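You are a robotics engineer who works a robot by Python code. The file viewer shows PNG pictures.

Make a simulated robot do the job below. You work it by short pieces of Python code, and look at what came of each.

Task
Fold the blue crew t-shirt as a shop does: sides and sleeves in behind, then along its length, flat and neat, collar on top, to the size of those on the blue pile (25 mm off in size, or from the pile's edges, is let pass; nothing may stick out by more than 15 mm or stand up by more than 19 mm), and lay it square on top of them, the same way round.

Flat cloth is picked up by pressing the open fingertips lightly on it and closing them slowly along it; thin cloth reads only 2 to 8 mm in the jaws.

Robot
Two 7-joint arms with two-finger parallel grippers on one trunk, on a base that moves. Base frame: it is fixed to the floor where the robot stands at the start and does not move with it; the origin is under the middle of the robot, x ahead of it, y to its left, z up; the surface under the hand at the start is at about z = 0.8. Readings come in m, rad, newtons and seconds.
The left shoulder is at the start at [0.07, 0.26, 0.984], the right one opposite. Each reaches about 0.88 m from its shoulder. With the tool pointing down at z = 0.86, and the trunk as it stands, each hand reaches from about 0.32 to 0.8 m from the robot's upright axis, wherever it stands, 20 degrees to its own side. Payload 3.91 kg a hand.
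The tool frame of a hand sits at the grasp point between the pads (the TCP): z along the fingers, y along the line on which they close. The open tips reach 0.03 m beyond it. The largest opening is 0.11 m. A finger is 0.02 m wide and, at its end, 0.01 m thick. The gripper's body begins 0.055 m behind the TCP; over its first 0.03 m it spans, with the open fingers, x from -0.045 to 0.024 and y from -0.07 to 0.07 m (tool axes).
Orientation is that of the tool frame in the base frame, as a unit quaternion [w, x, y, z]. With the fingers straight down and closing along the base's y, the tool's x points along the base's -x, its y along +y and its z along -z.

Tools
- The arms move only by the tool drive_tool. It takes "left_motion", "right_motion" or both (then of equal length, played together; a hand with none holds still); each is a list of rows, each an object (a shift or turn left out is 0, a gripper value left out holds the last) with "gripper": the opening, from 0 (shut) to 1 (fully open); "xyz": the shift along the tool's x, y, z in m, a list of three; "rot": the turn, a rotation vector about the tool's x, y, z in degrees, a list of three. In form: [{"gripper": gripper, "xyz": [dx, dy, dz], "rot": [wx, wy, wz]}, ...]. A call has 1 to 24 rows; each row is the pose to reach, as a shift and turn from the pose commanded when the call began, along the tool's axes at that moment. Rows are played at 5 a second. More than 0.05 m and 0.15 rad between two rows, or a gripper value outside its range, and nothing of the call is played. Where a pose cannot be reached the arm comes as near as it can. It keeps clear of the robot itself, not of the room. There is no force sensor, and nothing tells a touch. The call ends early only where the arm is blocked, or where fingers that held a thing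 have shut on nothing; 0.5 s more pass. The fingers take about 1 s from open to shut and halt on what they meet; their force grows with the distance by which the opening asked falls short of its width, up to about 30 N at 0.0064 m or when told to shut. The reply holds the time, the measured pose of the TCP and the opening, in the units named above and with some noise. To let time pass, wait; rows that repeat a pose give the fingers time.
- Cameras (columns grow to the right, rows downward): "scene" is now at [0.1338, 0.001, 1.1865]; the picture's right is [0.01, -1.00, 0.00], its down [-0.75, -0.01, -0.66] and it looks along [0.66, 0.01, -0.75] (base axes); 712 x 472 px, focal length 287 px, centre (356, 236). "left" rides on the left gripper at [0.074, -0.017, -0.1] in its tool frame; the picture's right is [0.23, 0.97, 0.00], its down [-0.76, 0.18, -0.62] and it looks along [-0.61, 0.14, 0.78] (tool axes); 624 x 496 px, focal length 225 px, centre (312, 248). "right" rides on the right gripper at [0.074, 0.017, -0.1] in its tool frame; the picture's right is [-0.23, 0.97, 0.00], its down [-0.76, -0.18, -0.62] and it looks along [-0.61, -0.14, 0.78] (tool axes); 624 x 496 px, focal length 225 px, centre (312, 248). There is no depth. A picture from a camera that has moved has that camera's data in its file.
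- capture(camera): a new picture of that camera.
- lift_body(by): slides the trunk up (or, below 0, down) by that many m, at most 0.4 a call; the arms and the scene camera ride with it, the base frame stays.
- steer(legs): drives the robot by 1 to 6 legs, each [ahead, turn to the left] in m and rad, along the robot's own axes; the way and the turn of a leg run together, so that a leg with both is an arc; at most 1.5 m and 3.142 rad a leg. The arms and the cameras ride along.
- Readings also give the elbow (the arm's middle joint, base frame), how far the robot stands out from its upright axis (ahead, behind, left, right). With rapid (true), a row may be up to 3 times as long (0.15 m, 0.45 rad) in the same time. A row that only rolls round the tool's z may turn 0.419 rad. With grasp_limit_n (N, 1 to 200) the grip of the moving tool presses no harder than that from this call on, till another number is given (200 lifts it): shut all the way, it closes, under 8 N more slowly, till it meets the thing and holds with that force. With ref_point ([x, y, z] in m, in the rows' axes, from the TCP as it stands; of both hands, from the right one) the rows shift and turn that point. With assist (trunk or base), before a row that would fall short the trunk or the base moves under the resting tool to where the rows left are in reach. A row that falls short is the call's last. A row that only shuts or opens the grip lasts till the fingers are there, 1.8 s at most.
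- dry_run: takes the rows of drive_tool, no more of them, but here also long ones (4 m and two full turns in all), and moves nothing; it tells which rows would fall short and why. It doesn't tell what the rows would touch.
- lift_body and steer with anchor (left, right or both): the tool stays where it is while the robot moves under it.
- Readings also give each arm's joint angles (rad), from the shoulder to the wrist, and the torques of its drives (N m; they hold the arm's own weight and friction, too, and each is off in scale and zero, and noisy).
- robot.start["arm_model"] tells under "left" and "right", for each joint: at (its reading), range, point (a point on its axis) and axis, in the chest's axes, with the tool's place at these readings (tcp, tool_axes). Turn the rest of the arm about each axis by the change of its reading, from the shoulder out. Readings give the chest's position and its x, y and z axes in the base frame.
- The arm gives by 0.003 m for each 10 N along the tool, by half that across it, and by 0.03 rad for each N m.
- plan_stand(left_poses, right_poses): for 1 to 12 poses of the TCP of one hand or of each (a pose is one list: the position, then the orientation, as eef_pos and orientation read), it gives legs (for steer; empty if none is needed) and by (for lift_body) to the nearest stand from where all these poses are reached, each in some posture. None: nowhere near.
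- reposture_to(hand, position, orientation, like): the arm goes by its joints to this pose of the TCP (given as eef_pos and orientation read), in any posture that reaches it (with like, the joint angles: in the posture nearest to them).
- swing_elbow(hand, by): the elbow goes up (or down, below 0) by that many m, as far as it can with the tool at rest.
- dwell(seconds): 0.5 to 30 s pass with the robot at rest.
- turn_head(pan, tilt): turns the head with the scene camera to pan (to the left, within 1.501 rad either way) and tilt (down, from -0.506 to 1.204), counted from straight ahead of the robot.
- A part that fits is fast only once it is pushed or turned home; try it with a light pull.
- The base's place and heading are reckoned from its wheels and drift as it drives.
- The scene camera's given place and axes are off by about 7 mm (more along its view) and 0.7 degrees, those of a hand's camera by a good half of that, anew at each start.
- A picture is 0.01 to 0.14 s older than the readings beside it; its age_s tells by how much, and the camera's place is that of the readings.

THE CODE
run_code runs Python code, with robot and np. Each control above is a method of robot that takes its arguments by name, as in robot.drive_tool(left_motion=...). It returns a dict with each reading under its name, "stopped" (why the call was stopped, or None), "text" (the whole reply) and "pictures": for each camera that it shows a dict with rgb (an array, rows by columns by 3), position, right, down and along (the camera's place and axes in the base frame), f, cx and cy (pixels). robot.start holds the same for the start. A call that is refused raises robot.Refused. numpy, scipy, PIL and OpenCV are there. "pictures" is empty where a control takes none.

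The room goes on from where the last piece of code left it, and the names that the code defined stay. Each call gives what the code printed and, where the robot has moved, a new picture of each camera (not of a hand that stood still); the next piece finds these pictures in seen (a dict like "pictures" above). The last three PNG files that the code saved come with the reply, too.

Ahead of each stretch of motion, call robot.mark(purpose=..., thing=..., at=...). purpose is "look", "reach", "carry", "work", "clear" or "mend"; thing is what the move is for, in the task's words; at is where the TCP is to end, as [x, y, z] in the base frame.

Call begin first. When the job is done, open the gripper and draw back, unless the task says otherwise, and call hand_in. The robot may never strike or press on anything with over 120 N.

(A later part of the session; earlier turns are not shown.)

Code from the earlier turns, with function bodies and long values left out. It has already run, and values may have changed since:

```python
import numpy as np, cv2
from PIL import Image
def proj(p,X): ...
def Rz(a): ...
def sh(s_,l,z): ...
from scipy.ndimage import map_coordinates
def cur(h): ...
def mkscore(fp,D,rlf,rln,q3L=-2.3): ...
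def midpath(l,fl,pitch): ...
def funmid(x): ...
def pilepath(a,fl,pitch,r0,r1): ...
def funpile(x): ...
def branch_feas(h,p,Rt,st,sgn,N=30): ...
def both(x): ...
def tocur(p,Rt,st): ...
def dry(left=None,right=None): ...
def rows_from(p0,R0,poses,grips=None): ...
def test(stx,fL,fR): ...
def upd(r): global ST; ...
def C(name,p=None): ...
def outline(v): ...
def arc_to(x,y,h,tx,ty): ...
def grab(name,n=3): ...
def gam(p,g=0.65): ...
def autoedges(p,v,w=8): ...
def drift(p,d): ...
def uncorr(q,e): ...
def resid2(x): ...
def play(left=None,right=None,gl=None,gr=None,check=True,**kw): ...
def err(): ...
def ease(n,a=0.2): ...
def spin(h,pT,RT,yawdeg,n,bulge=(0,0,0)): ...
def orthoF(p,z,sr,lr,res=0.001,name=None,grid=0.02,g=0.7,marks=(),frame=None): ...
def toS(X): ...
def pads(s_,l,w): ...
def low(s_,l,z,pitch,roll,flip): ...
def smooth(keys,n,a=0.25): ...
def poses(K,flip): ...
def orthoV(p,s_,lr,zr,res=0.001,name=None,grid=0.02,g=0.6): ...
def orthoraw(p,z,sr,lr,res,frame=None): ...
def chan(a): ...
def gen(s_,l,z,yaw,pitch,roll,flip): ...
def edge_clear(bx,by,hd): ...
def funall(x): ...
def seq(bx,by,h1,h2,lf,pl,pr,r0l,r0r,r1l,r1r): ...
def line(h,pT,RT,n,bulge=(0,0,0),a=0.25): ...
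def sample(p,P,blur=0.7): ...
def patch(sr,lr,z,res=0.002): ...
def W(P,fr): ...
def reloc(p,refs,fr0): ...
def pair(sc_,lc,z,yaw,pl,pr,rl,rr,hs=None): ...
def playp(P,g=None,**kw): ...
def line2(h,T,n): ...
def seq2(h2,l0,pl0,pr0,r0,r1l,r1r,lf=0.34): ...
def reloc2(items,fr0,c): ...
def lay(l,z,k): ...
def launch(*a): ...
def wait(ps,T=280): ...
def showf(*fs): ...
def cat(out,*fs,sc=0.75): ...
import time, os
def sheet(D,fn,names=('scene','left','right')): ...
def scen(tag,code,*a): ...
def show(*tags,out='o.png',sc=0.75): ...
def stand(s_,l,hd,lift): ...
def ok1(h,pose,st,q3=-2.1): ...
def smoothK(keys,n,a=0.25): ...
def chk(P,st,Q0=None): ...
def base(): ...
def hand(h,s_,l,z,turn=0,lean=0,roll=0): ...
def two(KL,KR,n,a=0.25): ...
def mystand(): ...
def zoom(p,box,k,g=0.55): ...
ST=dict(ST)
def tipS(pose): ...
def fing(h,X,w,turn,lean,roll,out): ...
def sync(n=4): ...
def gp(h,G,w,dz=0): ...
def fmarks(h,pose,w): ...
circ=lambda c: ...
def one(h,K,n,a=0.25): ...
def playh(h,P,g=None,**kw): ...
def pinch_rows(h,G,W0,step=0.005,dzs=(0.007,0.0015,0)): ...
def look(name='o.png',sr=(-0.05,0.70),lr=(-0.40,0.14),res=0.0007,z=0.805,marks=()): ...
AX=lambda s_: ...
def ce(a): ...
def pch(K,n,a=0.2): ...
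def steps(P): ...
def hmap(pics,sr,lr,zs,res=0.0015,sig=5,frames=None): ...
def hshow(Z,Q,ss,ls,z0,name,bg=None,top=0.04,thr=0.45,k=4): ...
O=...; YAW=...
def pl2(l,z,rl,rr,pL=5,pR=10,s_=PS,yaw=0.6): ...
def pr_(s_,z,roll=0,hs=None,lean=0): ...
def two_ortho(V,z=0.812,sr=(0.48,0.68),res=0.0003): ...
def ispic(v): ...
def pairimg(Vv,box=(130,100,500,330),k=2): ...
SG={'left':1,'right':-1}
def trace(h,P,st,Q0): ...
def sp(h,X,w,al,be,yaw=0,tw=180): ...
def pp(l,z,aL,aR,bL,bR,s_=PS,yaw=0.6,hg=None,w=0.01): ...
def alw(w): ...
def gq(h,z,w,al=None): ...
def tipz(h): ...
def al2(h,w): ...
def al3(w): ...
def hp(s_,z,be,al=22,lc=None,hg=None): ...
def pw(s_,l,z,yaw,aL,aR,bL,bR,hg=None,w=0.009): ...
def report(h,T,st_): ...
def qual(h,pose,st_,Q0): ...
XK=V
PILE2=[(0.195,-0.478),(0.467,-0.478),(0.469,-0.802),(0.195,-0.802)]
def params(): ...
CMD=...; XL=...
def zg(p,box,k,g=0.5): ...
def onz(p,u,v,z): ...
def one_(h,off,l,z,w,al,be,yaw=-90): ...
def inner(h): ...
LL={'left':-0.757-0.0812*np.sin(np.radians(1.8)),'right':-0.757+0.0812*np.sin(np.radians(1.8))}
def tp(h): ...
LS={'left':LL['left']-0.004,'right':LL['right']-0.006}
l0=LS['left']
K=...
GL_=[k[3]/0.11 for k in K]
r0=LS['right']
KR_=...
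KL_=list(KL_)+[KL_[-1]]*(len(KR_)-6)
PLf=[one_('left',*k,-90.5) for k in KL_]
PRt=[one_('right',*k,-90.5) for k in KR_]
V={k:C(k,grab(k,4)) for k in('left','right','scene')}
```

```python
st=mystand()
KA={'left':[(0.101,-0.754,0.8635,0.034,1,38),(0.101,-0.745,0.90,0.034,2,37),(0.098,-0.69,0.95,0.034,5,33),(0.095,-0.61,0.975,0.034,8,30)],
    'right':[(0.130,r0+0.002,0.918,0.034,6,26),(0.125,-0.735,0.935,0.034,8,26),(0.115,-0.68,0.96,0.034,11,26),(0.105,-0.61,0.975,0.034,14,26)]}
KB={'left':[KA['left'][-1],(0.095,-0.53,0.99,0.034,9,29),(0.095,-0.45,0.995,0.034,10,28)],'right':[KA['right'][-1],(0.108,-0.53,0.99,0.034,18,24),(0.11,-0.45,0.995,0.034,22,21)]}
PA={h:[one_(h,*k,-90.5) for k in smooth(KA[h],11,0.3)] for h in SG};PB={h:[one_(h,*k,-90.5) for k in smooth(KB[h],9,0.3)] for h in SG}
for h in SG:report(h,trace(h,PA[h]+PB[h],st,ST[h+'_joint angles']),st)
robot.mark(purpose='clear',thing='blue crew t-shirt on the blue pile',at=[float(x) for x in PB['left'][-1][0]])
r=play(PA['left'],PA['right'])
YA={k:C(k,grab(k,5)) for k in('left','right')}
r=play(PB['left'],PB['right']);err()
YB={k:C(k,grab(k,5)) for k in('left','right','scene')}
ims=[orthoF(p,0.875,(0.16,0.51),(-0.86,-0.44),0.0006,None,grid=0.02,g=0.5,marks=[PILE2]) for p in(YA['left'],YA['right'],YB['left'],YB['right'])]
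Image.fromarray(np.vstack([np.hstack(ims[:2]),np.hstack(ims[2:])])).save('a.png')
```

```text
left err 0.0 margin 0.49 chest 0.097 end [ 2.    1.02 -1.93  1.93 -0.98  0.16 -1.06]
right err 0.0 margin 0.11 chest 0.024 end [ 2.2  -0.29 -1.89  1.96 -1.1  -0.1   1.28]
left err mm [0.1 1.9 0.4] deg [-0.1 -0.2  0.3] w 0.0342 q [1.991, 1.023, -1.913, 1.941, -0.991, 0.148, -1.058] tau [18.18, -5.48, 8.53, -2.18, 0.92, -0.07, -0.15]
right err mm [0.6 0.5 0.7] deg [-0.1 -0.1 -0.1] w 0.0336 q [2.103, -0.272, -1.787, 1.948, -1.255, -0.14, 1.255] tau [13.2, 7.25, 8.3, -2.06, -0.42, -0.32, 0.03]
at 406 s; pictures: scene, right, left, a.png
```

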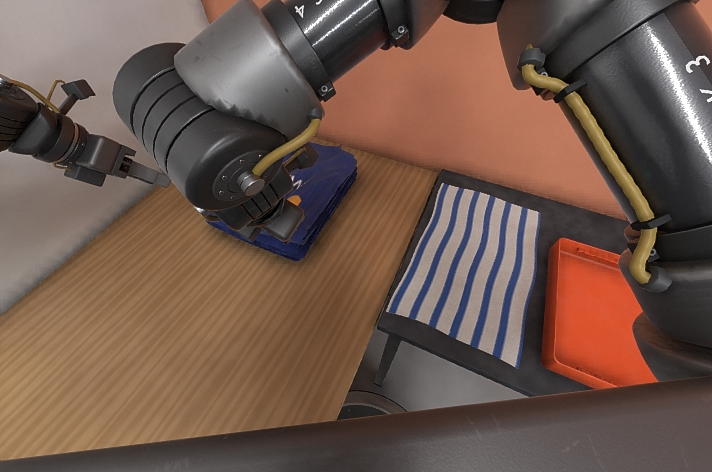

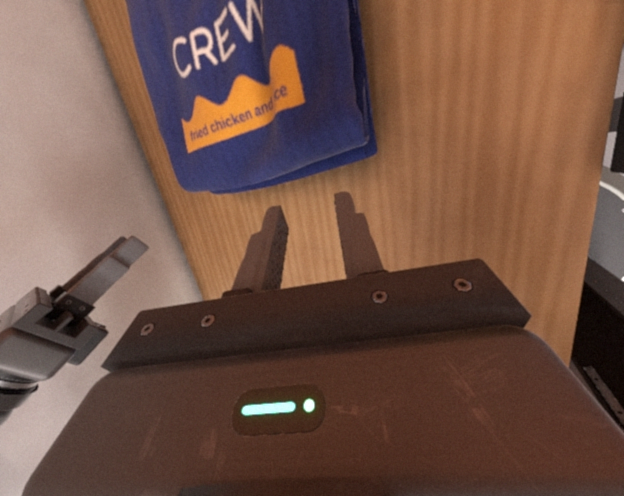

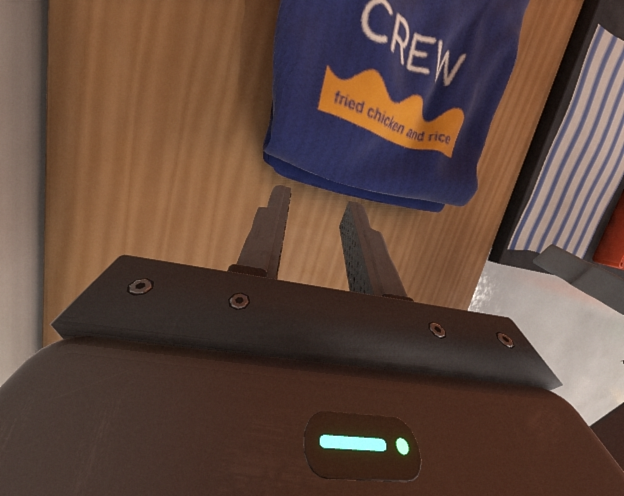

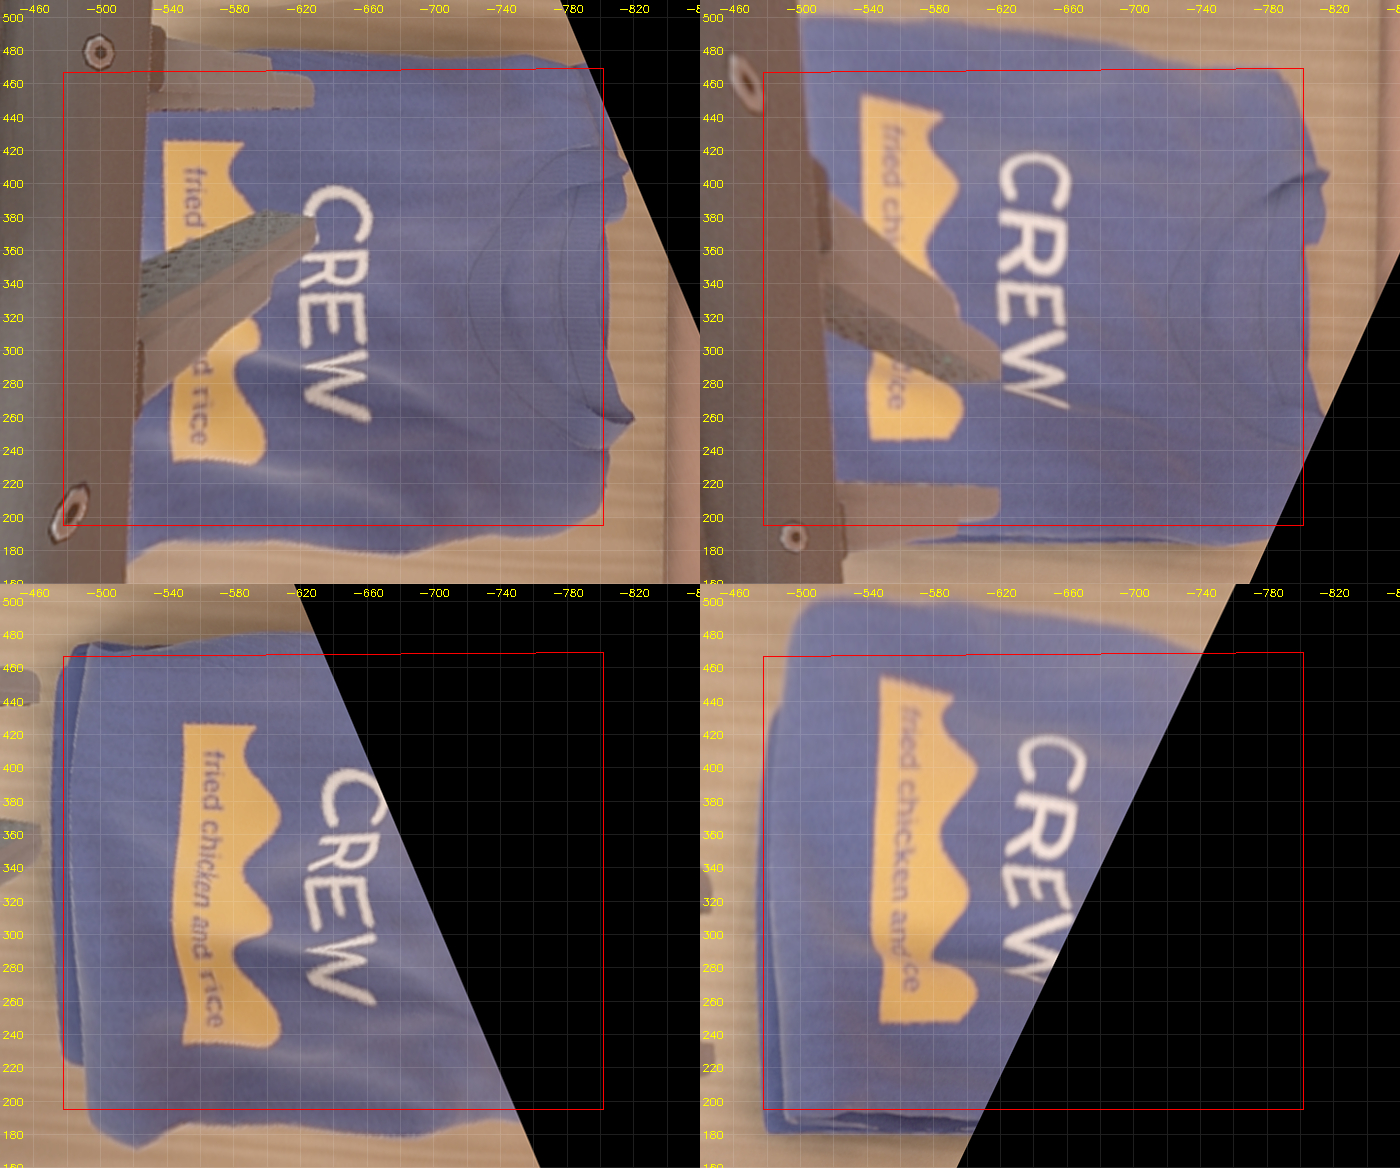

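```python
pics=[YA['left'],YA['right'],YB['left'],YB['right']]
for p in pics:print(np.round(toS(p['position']),3))
Z,Q,ss,ls=hmap(pics,(0.17,0.50),(-0.84,-0.46),np.arange(0.845,0.925,0.001),sig=5)
bg=orthoF(YA['left'],0.885,(0.17,0.50),(-0.84,-0.46),0.0005,None,grid=0.02,g=0.5)
hshow(Z,Q,ss,ls,0.856,'a.png',top=0.05,thr=0.4,k=4)
Image.fromarray(np.vstack([np.hstack([ce(zoom(YA['left'],(230,0,560,260),2.3,0.6)),ce(zoom(YA['right'],(80,0,410,260),2.3,0.6))]),np.hstack([ce(zoom(YB['left'],(230,0,560,230),2.3,0.6)),ce(zoom(YB['right'],(80,0,410,230),2.3,0.6))])])).save('b.png')
```

```text
[ 0.482 -0.603  1.114]
[ 0.156 -0.618  1.117]
[ 0.486 -0.447  1.133]
[ 0.133 -0.469  1.125]
at 406 s; pictures: a.png, b.png
```

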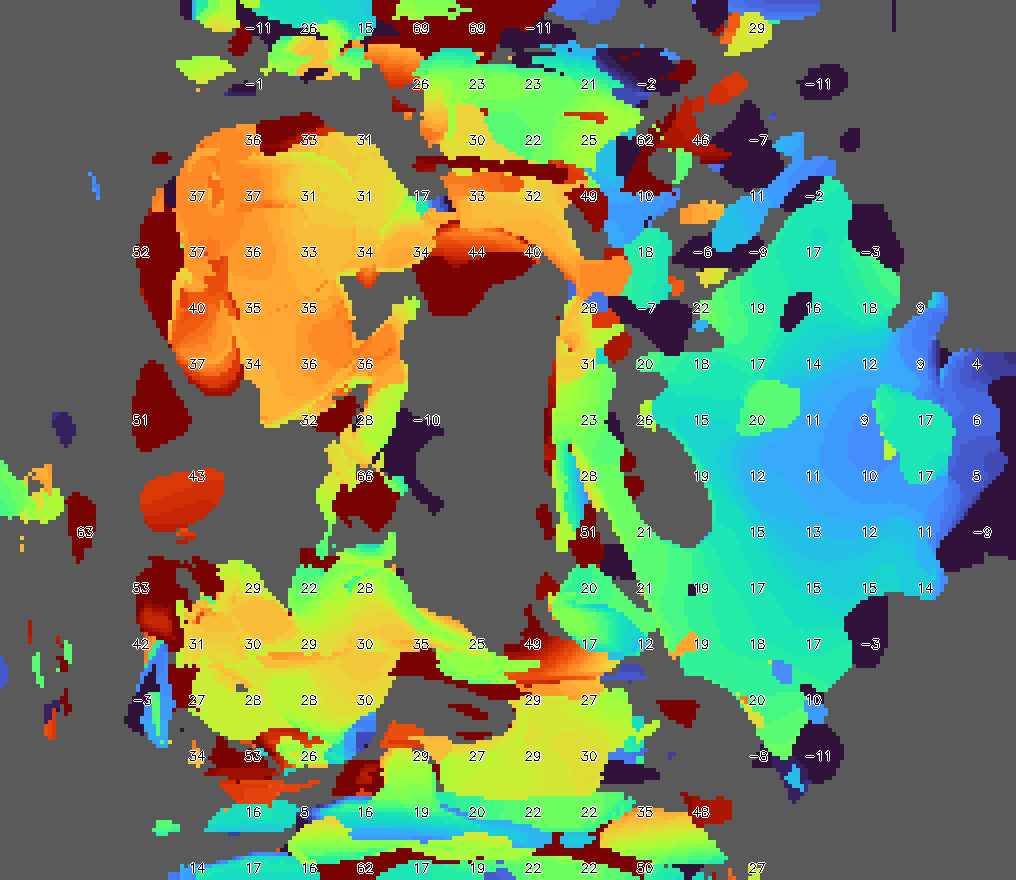

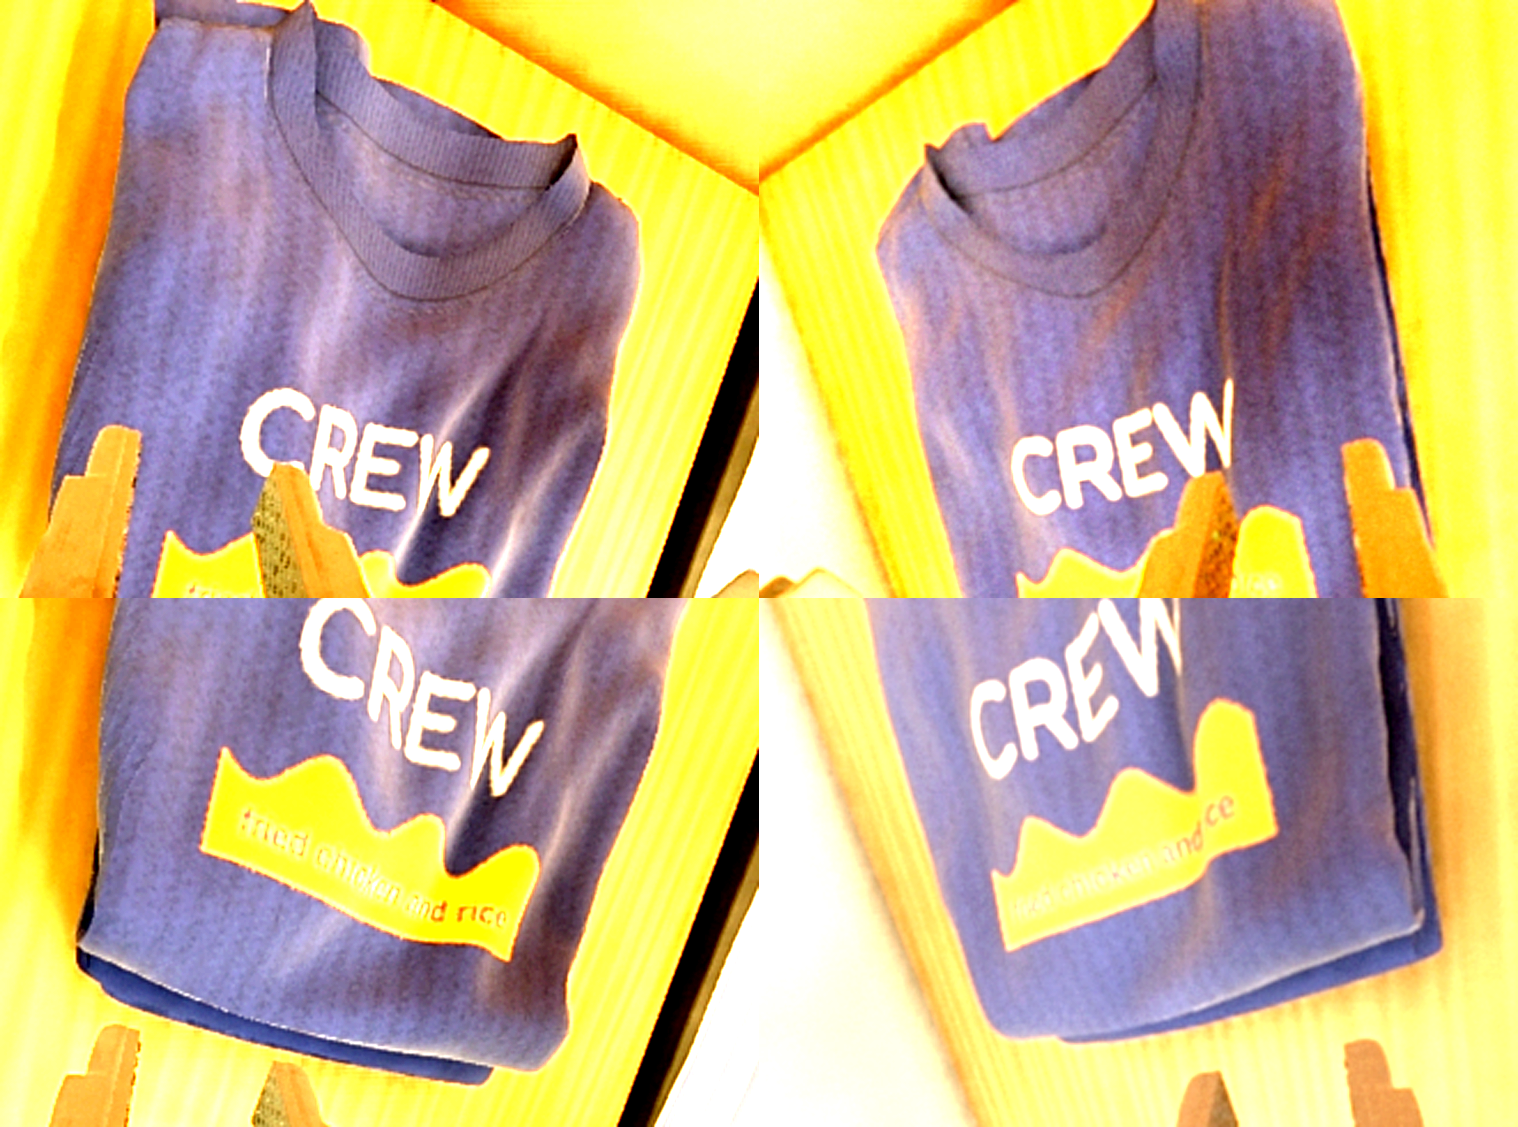

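```python
from scipy.ndimage import gaussian_filter,median_filter,binary_erosion,binary_dilation,binary_fill_holes,label
def clothmask(p):
    a=gaussian_filter(p['rgb'].astype(float),(0.8,0.8,0));m=a[...,2]>a[...,0]*1.08
    m=binary_erosion(binary_dilation(m,iterations=1),iterations=1);lb,n=label(m);m=lb==(np.bincount(lb.ravel())[1:].argmax()+1)
    br=(a[...,0]>150)&((a[...,2]<a[...,0]*0.42)|(a[...,2]>a[...,0]*0.72))
    f=binary_fill_holes(m);hull=np.zeros(m.shape,np.uint8);cv2.fillConvexPoly(hull,cv2.convexHull(np.argwhere(m)[:,::-1].astype(np.int32)),1)
    return f|(binary_dilation(br,iterations=2)&(binary_erosion(hull>0,iterations=8)))
def sgm(Cst,p1,trunc):
    n=Cst.shape[0];D=np.minimum(p1*np.abs(np.arange(n)[:,None]-np.arange(n))**1.5,trunc).astype(np.float32);S_=np.zeros_like(Cst)
    for ax in(1,2):
        for rev in(0,1):
            c=np.moveaxis(Cst,ax,1);c=c[:,::-1] if rev else c;Lr=np.empty_like(c);Lr[:,0]=c[:,0]
            for i in range(1,c.shape[1]):
                q=Lr[:,i-1];Lr[:,i]=c[:,i]+(q[None]+D[:,:,None]).min(1)-q.min(0)
            S_+=np.moveaxis(Lr[:,::-1] if rev else Lr,1,ax)
    return S_
def hmap2(pics,sr,lr,base_z=0.88,rng_=0.026,res=0.001,its=3,sig=4,frames=None):
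    ss=np.arange(sr[1],sr[0],-res)-res/2;ls=np.arange(lr[1],lr[0],-res)-res/2;A,B_=np.meshgrid(ss,ls,indexing='ij');Z0=np.full(A.shape,base_z) if np.isscalar(base_z) else base_z
    Ms=[clothmask(p).astype(np.float32) for p in pics];Gs=[np.log(p['rgb'].astype(np.float32).sum(-1)+10) for p in pics]
    for it in range(its):
        ds=np.arange(-rng_,rng_+1e-6,0.001) if it==0 else np.arange(-0.008,0.0081,0.0005);out=[];cnt=[]
        for d in ds:
            I=[];M=[]
            for k,p in enumerate(pics):
                o,yw=(O,YAW) if frames is None else frames[k]
                uv=proj(p,np.stack([A,B_,Z0+d],-1)@Rz(yw).T+np.array([o[0],o[1],0])).astype(np.float32)-0.5
                m=cv2.remap(Ms[k],uv[...,0],uv[...,1],cv2.INTER_LINEAR);g=cv2.remap(Gs[k],uv[...,0],uv[...,1],cv2.INTER_CUBIC,borderMode=cv2.BORDER_REPLICATE)
                bl=lambda x,s:cv2.GaussianBlur(x,(0,0),s);m=(bl(m,1.2)>0.95).astype(np.float32)
                g=(bl(g*m,0.9)/(bl(m,0.9)+1e-4)-bl(g*m,3)/(bl(m,3)+1e-4))*m;g=g/np.sqrt(bl(g*g,3)+1e-5);I.append(g);M.append(m)
            num=0;den=0
            for i in range(len(I)):
                for j in range(i):
                    w=bl(M[i]*M[j],sig);c=bl(I[i]*I[j],sig)/np.sqrt(bl(I[i]**2*M[j],sig)*bl(I[j]**2*M[i],sig)+1e-4);num=num+c*w;den=den+w
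            out.append((num/np.maximum(den,1))[::3,::3]);cnt.append(den[::3,::3])
        out=np.array(out,np.float32);Sg=sgm(-out,0.05 if it==0 else 0.025,3);k=Sg.argmin(0);Q=np.take_along_axis(out,k[None],0)[0];N_=np.take_along_axis(np.array(cnt),k[None],0)[0]
        Zs=Z0[::3,::3]+ds[k];w=np.clip(Q,0.001,1)**2*(N_>0.5)+1e-6;Zm=median_filter(Zs,3);Zf=gaussian_filter(Zm*w,1.8)/gaussian_filter(w,1.8)
        Z0=map_coordinates(Zf,np.meshgrid(np.arange(len(ss))/3,np.arange(len(ls))/3,indexing='ij'),order=1,mode='nearest')
    return Zm,Q*(N_>0.5),ss[::3],ls[::3]
t=time.time();Z,Q,ss,ls=hmap2(pics,(0.18,0.49),(-0.83,-0.47));print(time.time()-t)
hshow(Z,Q,ss,ls,0.856,'a.png',top=0.045,thr=0.15,k=9)
Image.fromarray(np.hstack([(p['rgb']*(0.3+0.7*clothmask(p)[...,None])).astype(np.uint8)[:330,60:580] for p in pics[:3]])).save('b.png')
ok=Q>0.2;print(np.round((np.percentile(Z[ok],[5,25,50,75,90,95,99])-0.856)*1e3,1),ok.mean())
```

```text
4.025740146636963
[ 7.7 17.9 24.3 30.7 35.  37.  40.1] 0.8395032051282051
at 406 s; pictures: a.png, b.png
```

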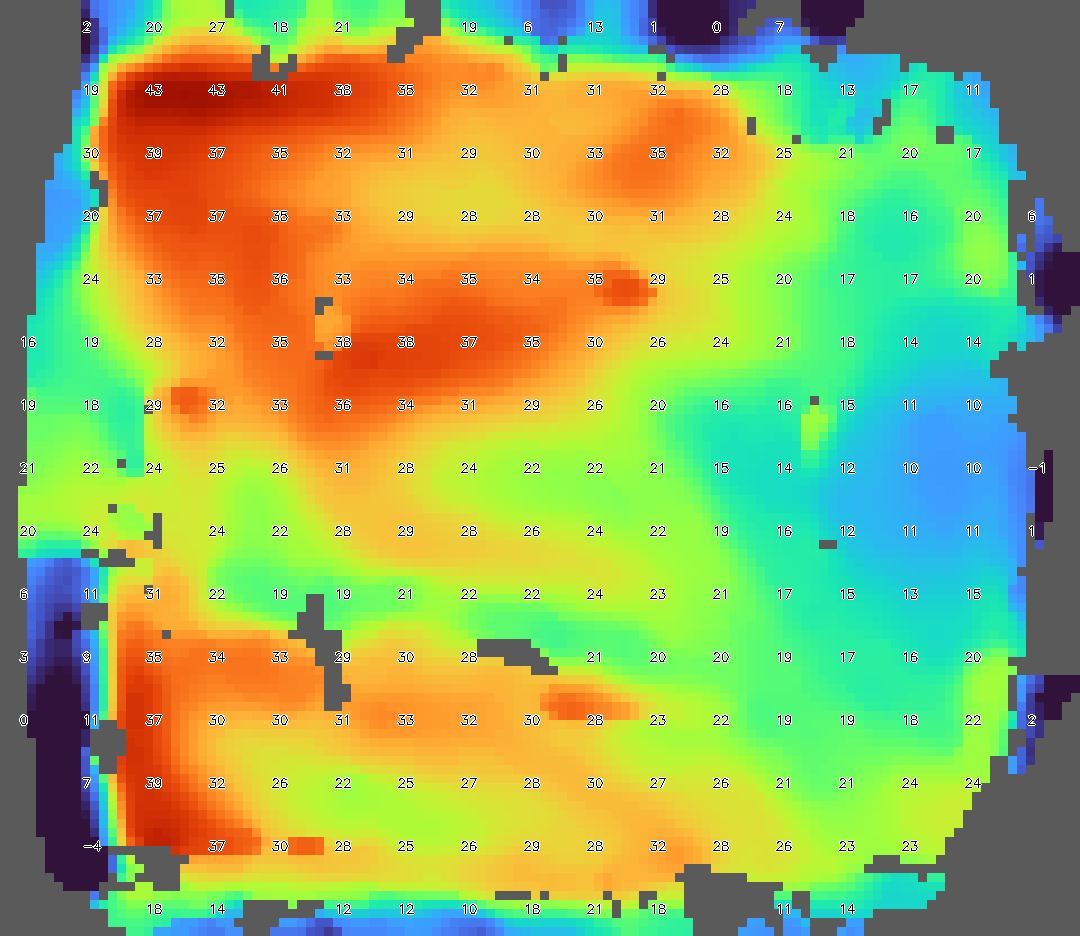

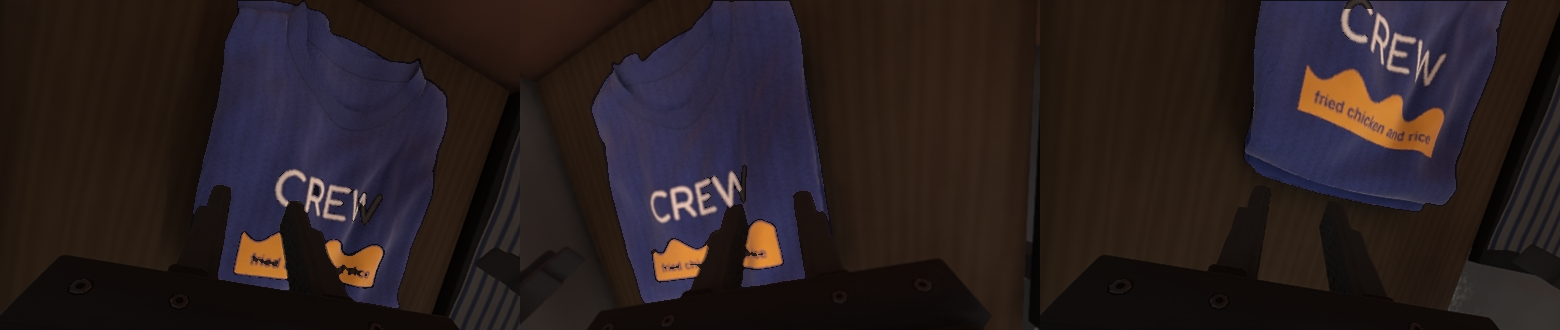

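```python
def edge_prof(p,z,side,lr=(-0.82,-0.48),step=0.02):
    out=[]
    for l in np.arange(lr[1],lr[0],-step):
        ss_=np.arange(0.40,0.52,0.00025) if side=='far' else np.arange(0.26,0.14,-0.00025)
        X=np.array([sh(s_,l,z) for s_ in ss_]);uv=proj(p,X)-0.5
        if (uv[:,1]<1).any() or (uv[:,1]>300).any():out.append(None);continue
        a=p['rgb'].astype(float);f=map_coordinates(gaussian_filter((a[...,2]-a[...,0])/(a.sum(-1)+10),0.5),[uv[:,1],uv[:,0]],order=1)
        k=np.where(f>-0.06)[0];out.append(round(ss_[k[-1]]*1e3,1) if len(k) and k[-1]<len(ss_)-1 else None)
    return [None if o is None else float(o) for o in out]
print('l      ',[int(round(x*1e3)) for x in np.arange(-0.48,-0.82,-0.02)])
for nm,p,z,side in(('far YA',YA['left'],0.875,'far'),('far YB',YB['left'],0.875,'far'),('near YA',YA['right'],0.868,'near'),('near YB',YB['right'],0.868,'near'),('near YA-left',YA['left'],0.884,'near'),('pile far XK',XK['left'],0.846,'far'),('pile near XK',XK['left'],0.846,'near'),('pile far XL',XL['right'],0.848,'far'),('pile near XL',XL['left'],0.848,'near'),('pile(all) far',XL['left'],0.83,'far'),('pile(all) near',XL['right'],0.815,'near')):print(nm,edge_prof(p,z,side))
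st=mystand()
for l in(-0.51,-0.56):
    for al in(0,6,12,20):print('R',l,al,[(be,qual('right',sp('right',(0.25,l,0.866),0.034,al,be,-90),st,np.array(ST['right_joint angles']))) for be in(-20,-10,0,10,20)])
print('L',[(be,qual('left',sp('left',(0.42,-0.515,0.866),0.034,0,be,-90),st,np.array(ST['left_joint angles']))) for be in(-10,0,10,20)])
```

```text
l       [-480, -500, -520, -540, -560, -580, -600, -620, -640, -660, -680, -700, -720, -740, -760, -780, -800]
far YA [None, None, None, 443.5, 444.0, 444.0, 480.5, 480.2, 479.2, 478.0, 476.7, 475.0, 475.2, 475.5, 476.0, None, None]
far YB [462.0, 475.0, 472.7, 472.5, 476.0, 479.2, 481.0, None, None, None, None, None, None, None, None, None, None]
near YA [None, None, 223.8, 222.3, 222.0, 184.5, 185.3, 184.8, 184.5, 184.5, 184.8, 185.0, 185.3, 184.3, 183.5, None, None]
near YB [183.3, 181.5, 181.3, 181.5, 181.5, 181.3, None, None, None, None, None, None, None, None, None, None, None]
near YA-left [None, None, None, 196.0, 196.3, 196.3, 197.3, 195.8, 192.5, 190.5, 189.8, 196.3, 200.0, 200.0, 200.3, 208.3, 254.5]
pile far XK [None, None, None, None, None, None, None, None, None, None, None, None, None, None, None, None, None]
pile near XK [None, None, None, 191.3, 192.3, 193.3, 192.3, 192.3, 192.8, 191.5, 190.0, 190.5, 190.8, 190.5, 190.5, 190.8, 194.3]
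pile far XL [486.0, 488.7, None, None, None, None, None, None, None, None, None, None, None, 473.0, 473.0, 472.2, 468.0]
pile near XL [None, None, None, None, None, None, None, None, None, None, None, 176.8, 188.5, 188.3, 187.8, 188.8, 193.5]
pile(all) far [454.5, 469.7, 470.5, 469.5, 470.0, 470.0, 469.2, 468.5, 468.5, 468.0, 468.7, 468.2, 468.0, None, None, None, None]
pile(all) near [186.8, 190.5, 190.8, 190.5, 190.3, 190.0, 190.0, 189.8, 189.8, 189.8, 189.5, 190.3, 190.3, None, None, None, None]
R -0.51 0 [(-20, (0.13, 0.048)), (-10, (0.11, 0.046)), (0, (0.08, 0.042)), (10, (0.03, 0.039)), (20, None)]
R -0.51 6 [(-20, (0.24, 0.057)), (-10, (0.22, 0.055)), (0, (0.17, 0.05)), (10, (0.1, 0.044)), (20, (0.03, 0.039))]
R -0.51 12 [(-20, (0.33, 0.066)), (-10, (0.31, 0.063)), (0, (0.26, 0.058)), (10, (0.18, 0.05)), (20, (0.08, 0.042))]
R -0.51 20 [(-20, (0.44, 0.077)), (-10, (0.41, 0.074)), (0, (0.36, 0.068)), (10, (0.27, 0.059)), (20, (0.15, 0.049))]
R -0.56 0 [(-20, (0.08, 0.046)), (-10, (0.1, 0.046)), (0, (0.09, 0.044)), (10, (0.06, 0.041)), (20, (0.03, 0.04))]
R -0.56 6 [(-20, (0.21, 0.055)), (-10, (0.22, 0.056)), (0, (0.2, 0.053)), (10, (0.15, 0.049)), (20, (0.08, 0.043))]
R -0.56 12 [(-20, (0.32, 0.065)), (-10, (0.32, 0.065)), (0, (0.3, 0.062)), (10, (0.24, 0.056)), (20, (0.16, 0.049))]
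R -0.56 20 [(-20, (0.44, 0.077)), (-10, (0.44, 0.077)), (0, (0.41, 0.073)), (10, (0.34, 0.067)), (20, (0.24, 0.057))]
L [(-10, (0.24, 0.097)), (0, (0.35, 0.115)), (10, (0.43, 0.131)), (20, (0.52, 0.145))]
at 406 s; pictures: none, as the robot has not moved
```

```python
def cp(h,s_,l,z,al,be,w=0.034,yaw=-90.5):
    "s_: middle between the tips; z: lowest tip corner"
    a=np.radians(al);return sp(h,(s_-SG[h]*w/2*np.cos(a),l,z+((w+0.007)*np.sin(a) if al>0 else 0.007*np.sin(-a))),w,al,be,yaw)
def seq(h,segs):
    P=[]
    for K,n in segs:P+=[cp(h,*k) for k in (smooth(K,n,0.3) if len(K)>1 else K*n)]
    return P
VL0=(0.443,-0.45,0.988,10,28);VR0=(0.205,-0.45,0.98,22,21)
a=(0.435,-0.514,0.915,1,10);a1=(0.432,-0.514,0.864,1,8);b=(0.436,-0.56,0.912,1,10);b1=(0.431,-0.562,0.864,1,8)
PLf=seq('left',[([VL0,(0.438,-0.495,0.95,4,17),a,a1],11),([a1],1),([a1,(0.433,-0.518,0.90,1,9),(0.436,-0.538,0.915,1,10),(0.436,-0.558,0.90,1,9),b1],10),([b1],1)])
c=(0.235,-0.507,0.915,7,3);c1=(0.236,-0.507,0.863,6,2);d1=(0.262,-0.545,0.863,6,2)
PRt=seq('right',[([VR0,(0.225,-0.49,0.95,12,9),c,c1],11),([c1],1),([c1,(0.238,-0.51,0.90,6,2),(0.25,-0.526,0.912,6,2),(0.26,-0.542,0.90,6,2),d1],10),([d1],1)])
VL1=(0.44,-0.47,0.985,8,26);VR1=(0.215,-0.47,0.98,20,20)
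PL2=seq('left',[([b1,(0.432,-0.557,0.905,2,11),(0.436,-0.52,0.96,5,19),VL1],9)]);PR2=seq('right',[([d1,(0.258,-0.54,0.905,8,4),(0.24,-0.51,0.955,14,12),VR1],9)])
for h,P in(('left',PLf+PL2),('right',PRt+PR2)):
    s_=steps([CMD[h]]+P);print(max(x[0] for x in s_),max(x[1] for x in s_));report(h,trace(h,P,st,ST[h+'_joint angles']),st)
gap=min(np.linalg.norm((a[0]+a[1]@np.array([x,y,z]))-(b[0]+b[1]@np.array([x2,y2,z]))) for a,b in zip(PLf+PL2,PRt+PR2) for z in(-0.055,-0.085) for x in(-0.045,0,0.024) for y in(-0.07,0.07) for x2 in(-0.045,0,0.024) for y2 in(-0.07,0.07));print('gap',gap)
if gap>0.025:
    robot.mark(purpose='work',thing='blue crew t-shirt: pat the fold corners flat',at=[float(x) for x in PLf[-1][0]])
    r=play(PLf,PRt);err();print(tp('left'),tp('right'))
    if r is not None and not r['stopped']:
        YP={k:C(k,grab(k,2)) for k in('left','right','scene')}
        r=play(PL2,PR2)
        YC={k:C(k,grab(k,5)) for k in('left','right')}
        Z1,Q1,ss1,ls1=hmap2([YC['left'],YC['right']],(0.18,0.49),(-0.70,-0.47),base_z=0.882,rng_=0.022)
        hshow(Z1,Q1,ss1,ls1,0.856,'a.png',top=0.045,thr=0.15,k=9)
        Image.fromarray(zg(YP['scene'],(150,80,400,290),4,0.55)).save('b.png')
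```

```text
0.026 0.069
left err 0.0 margin 0.41 chest 0.115 end [ 2.01  0.93 -1.97  1.88 -0.98  0.15 -1.05]
0.025 0.08
right err 0.0 margin 0.1 chest 0.026 end [ 2.17 -0.27 -1.91  1.88 -1.09 -0.05  1.16]
gap 0.040787403560075125
left err mm [0.5 1.7 4.1] deg [-0.4 -0.1  0.2] w 0.0342 q [1.754, 0.424, -2.059, 1.286, -1.07, 0.236, -1.175] tau [19.66, -1.41, 5.45, -2.26, -0.14, 0.47, -0.05]
right err mm [0.8 1.  3.8] deg [-0.1 -0.2  0.1] w 0.0333 q [1.768, -0.309, -2.058, 1.115, -1.059, 0.326, 0.443] tau [14.91, 1.85, 5.65, -1.85, -0.01, 0.17, 0.02]
[ 0.414 -0.561  0.869] [ 0.28  -0.544  0.871]
at 414 s; pictures: scene, right, left, a.png, b.png
```

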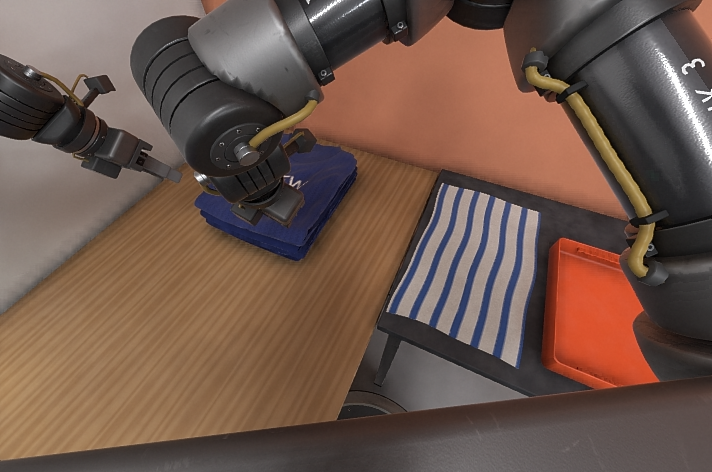

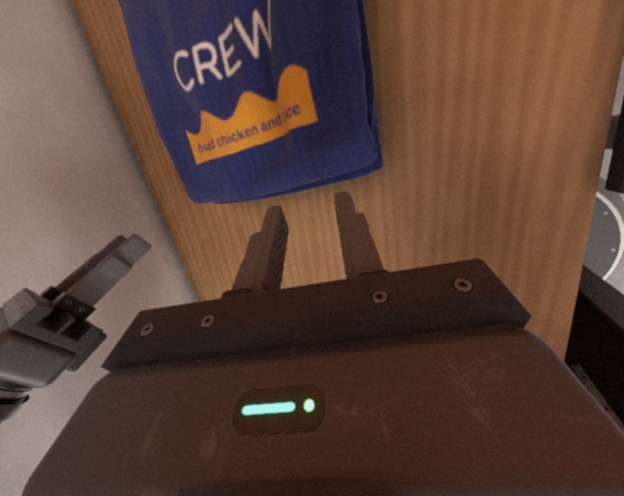

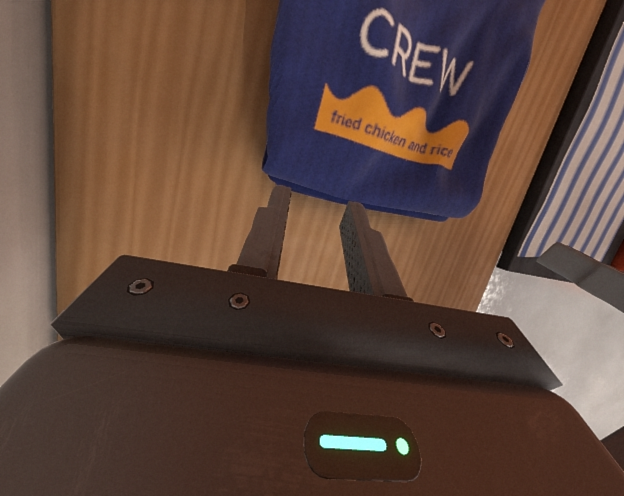

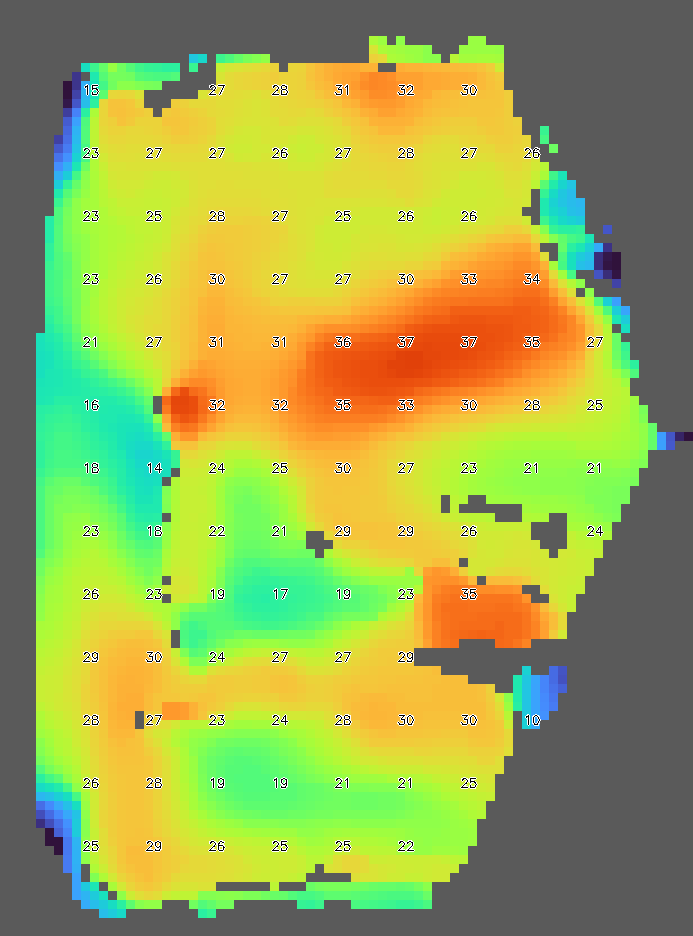

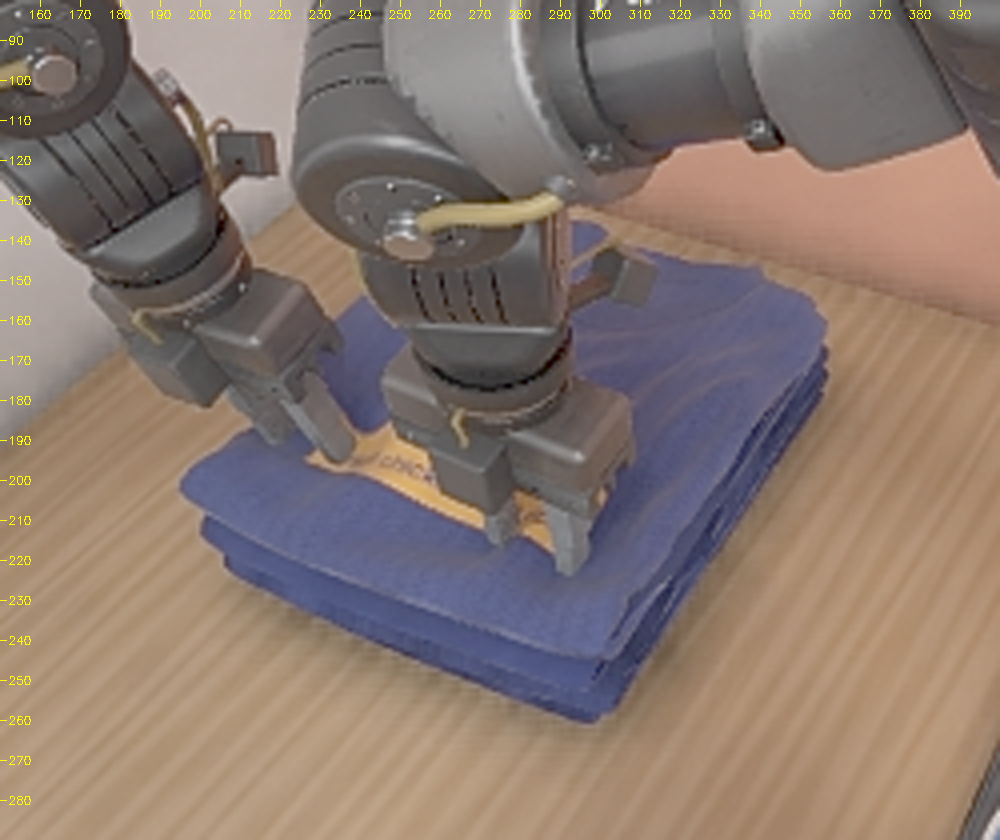

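```python
WLp=0.075
LPs=[(0.412,-0.548,1,8),(0.413,-0.595,1,10),(0.419,-0.64,1,16),(0.416,-0.688,1,23)]
RPs=[(0.25,-0.502,6,2),(0.243,-0.59,5,2),(0.235,-0.64,5,4),(0.226,-0.692,5,6)]
def pats(h,V0,Ps,w,w0,drag,zp=0.8655):
    P=[];ws=[];sg=SG[h]
    for i,(s_,l,al,be) in enumerate(Ps):
        top=(s_+sg*drag,l,0.898,al,be);dn=(s_,l,zp,al,be)
        if i==0:K=[V0,tuple(np.array(V0)*0.35+np.array(top)*0.65+[0,0,0.018,0,0]),top,dn];n=11
        else:
            up=(prev[0],prev[1]-0.003,0.898,prev[3],prev[4]);K=[prev,up,tuple((np.array(up)+top)/2+[0,0,0.012,0,0]),top,dn];n=9
        KK_=list(smooth(K,n,0.3))+[np.array(dn)];wk=np.linspace(w0,w,8)[1:].tolist()+[w]*5 if i==0 else [w]*len(KK_)
        P+=[cp(h,*k,w=x) for k,x in zip(KK_,wk)];ws+=wk;prev=dn
    return P,ws,prev
PLf,wl,eL=pats('left',VL1,LPs,WLp,0.034,0.005);PRt,wr,eR=pats('right',VR1,RPs,0.034,0.034,0.003,0.8645)
VLA=(0.44,-0.615,0.97,8,30);VRA=(0.215,-0.615,0.965,14,26)
PL2=[cp('left',*k,w=WLp) for k in smooth([eL,(0.417,-0.684,0.905,2,24),(0.43,-0.655,0.95,5,27),VLA],9,0.3)];PR2=seq('right',[([eR,(0.226,-0.688,0.905,6,9),(0.22,-0.655,0.948,10,18),VRA],9)])
PL3=[cp('left',*k,w=WLp) for k in smooth([VLA,(0.44,-0.53,0.985,8,28),(0.44,-0.45,0.99,9,27)],9,0.3)];PR3=seq('right',[([VRA,(0.21,-0.53,0.978,18,24),(0.205,-0.45,0.982,22,21)],9)])
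for h,P in(('left',PLf+PL2+PL3),('right',PRt+PR2+PR3)):
    s_=steps([CMD[h]]+P);print(len(P),max(x[0] for x in s_),max(x[1] for x in s_));report(h,trace(h,P,st,ST[h+'_joint angles']),st)
gap=min(np.linalg.norm((a[0]+a[1]@np.array([x,y,z]))-(b[0]+b[1]@np.array([x2,y2,z]))) for a,b in zip(PLf+PL2,PRt+PR2) for z in(-0.055,-0.085) for x in(-0.045,-0.02,0,0.024) for y in(-0.07,0.07) for x2 in(-0.045,-0.02,0,0.024) for y2 in(-0.07,0.07));print('gap',gap)
if gap>0.025:
    robot.mark(purpose='work',thing='blue crew t-shirt: pat the ridge and the side bands flat',at=[float(x) for x in PLf[-1][0]])
    r=play(PLf,PRt,[x/0.11 for x in wl],None);err()
    if r is not None and not r['stopped']:
        robot.mark(purpose='clear',thing='blue crew t-shirt on the blue pile',at=[float(x) for x in PL3[-1][0]])
        r=play(PL2,PR2);YD={k:C(k,grab(k,5)) for k in('left','right')}
        r=play(PL3,PR3);YE={k:C(k,grab(k,5)) for k in('left','right')}
        pics=[YD['left'],YD['right'],YE['left'],YE['right']]
        Z,Q,ss,ls=hmap2(pics,(0.18,0.49),(-0.83,-0.47),base_z=0.878,rng_=0.022);hshow(Z,Q,ss,ls,0.856,'a.png',top=0.045,thr=0.15,k=9)
        ims=[orthoF(p,0.875,(0.16,0.51),(-0.86,-0.44),0.0006,None,grid=0.02,g=0.5,marks=[PILE2]) for p in pics]
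        Image.fromarray(np.vstack([np.hstack(ims[:2]),np.hstack(ims[2:])])).save('b.png')
```

```text
60 0.023 0.058
left err 0.0 margin 0.41 chest 0.099 end [ 2.03  0.99 -1.95  1.94 -0.99  0.16 -1.04]
60 0.026 0.08
right err 0.0 margin 0.11 chest 0.024 end [ 2.21 -0.29 -1.88  1.96 -1.1  -0.1   1.28]
gap 0.03539873396879924
left err mm [0.9 1.8 1.6] deg [-0.2 -0.2  0.5] w 0.0754 q [1.656, 0.25, -2.014, 0.942, -0.864, 0.218, -1.248] tau [24.49, -0.8, 5.67, -3.04, 0.52, 0.03, -0.13]
right err mm [0.4 0.7 1.5] deg [-0.  -0.2  0.2] w 0.0336 q [1.738, -0.243, -2.271, 0.817, -1.005, 0.496, 0.147] tau [18.5, 1.7, 4.44, -3.29, 0.1, 0.0, 0.04]
at 428 s; pictures: scene, right, left, a.png, b.png
```

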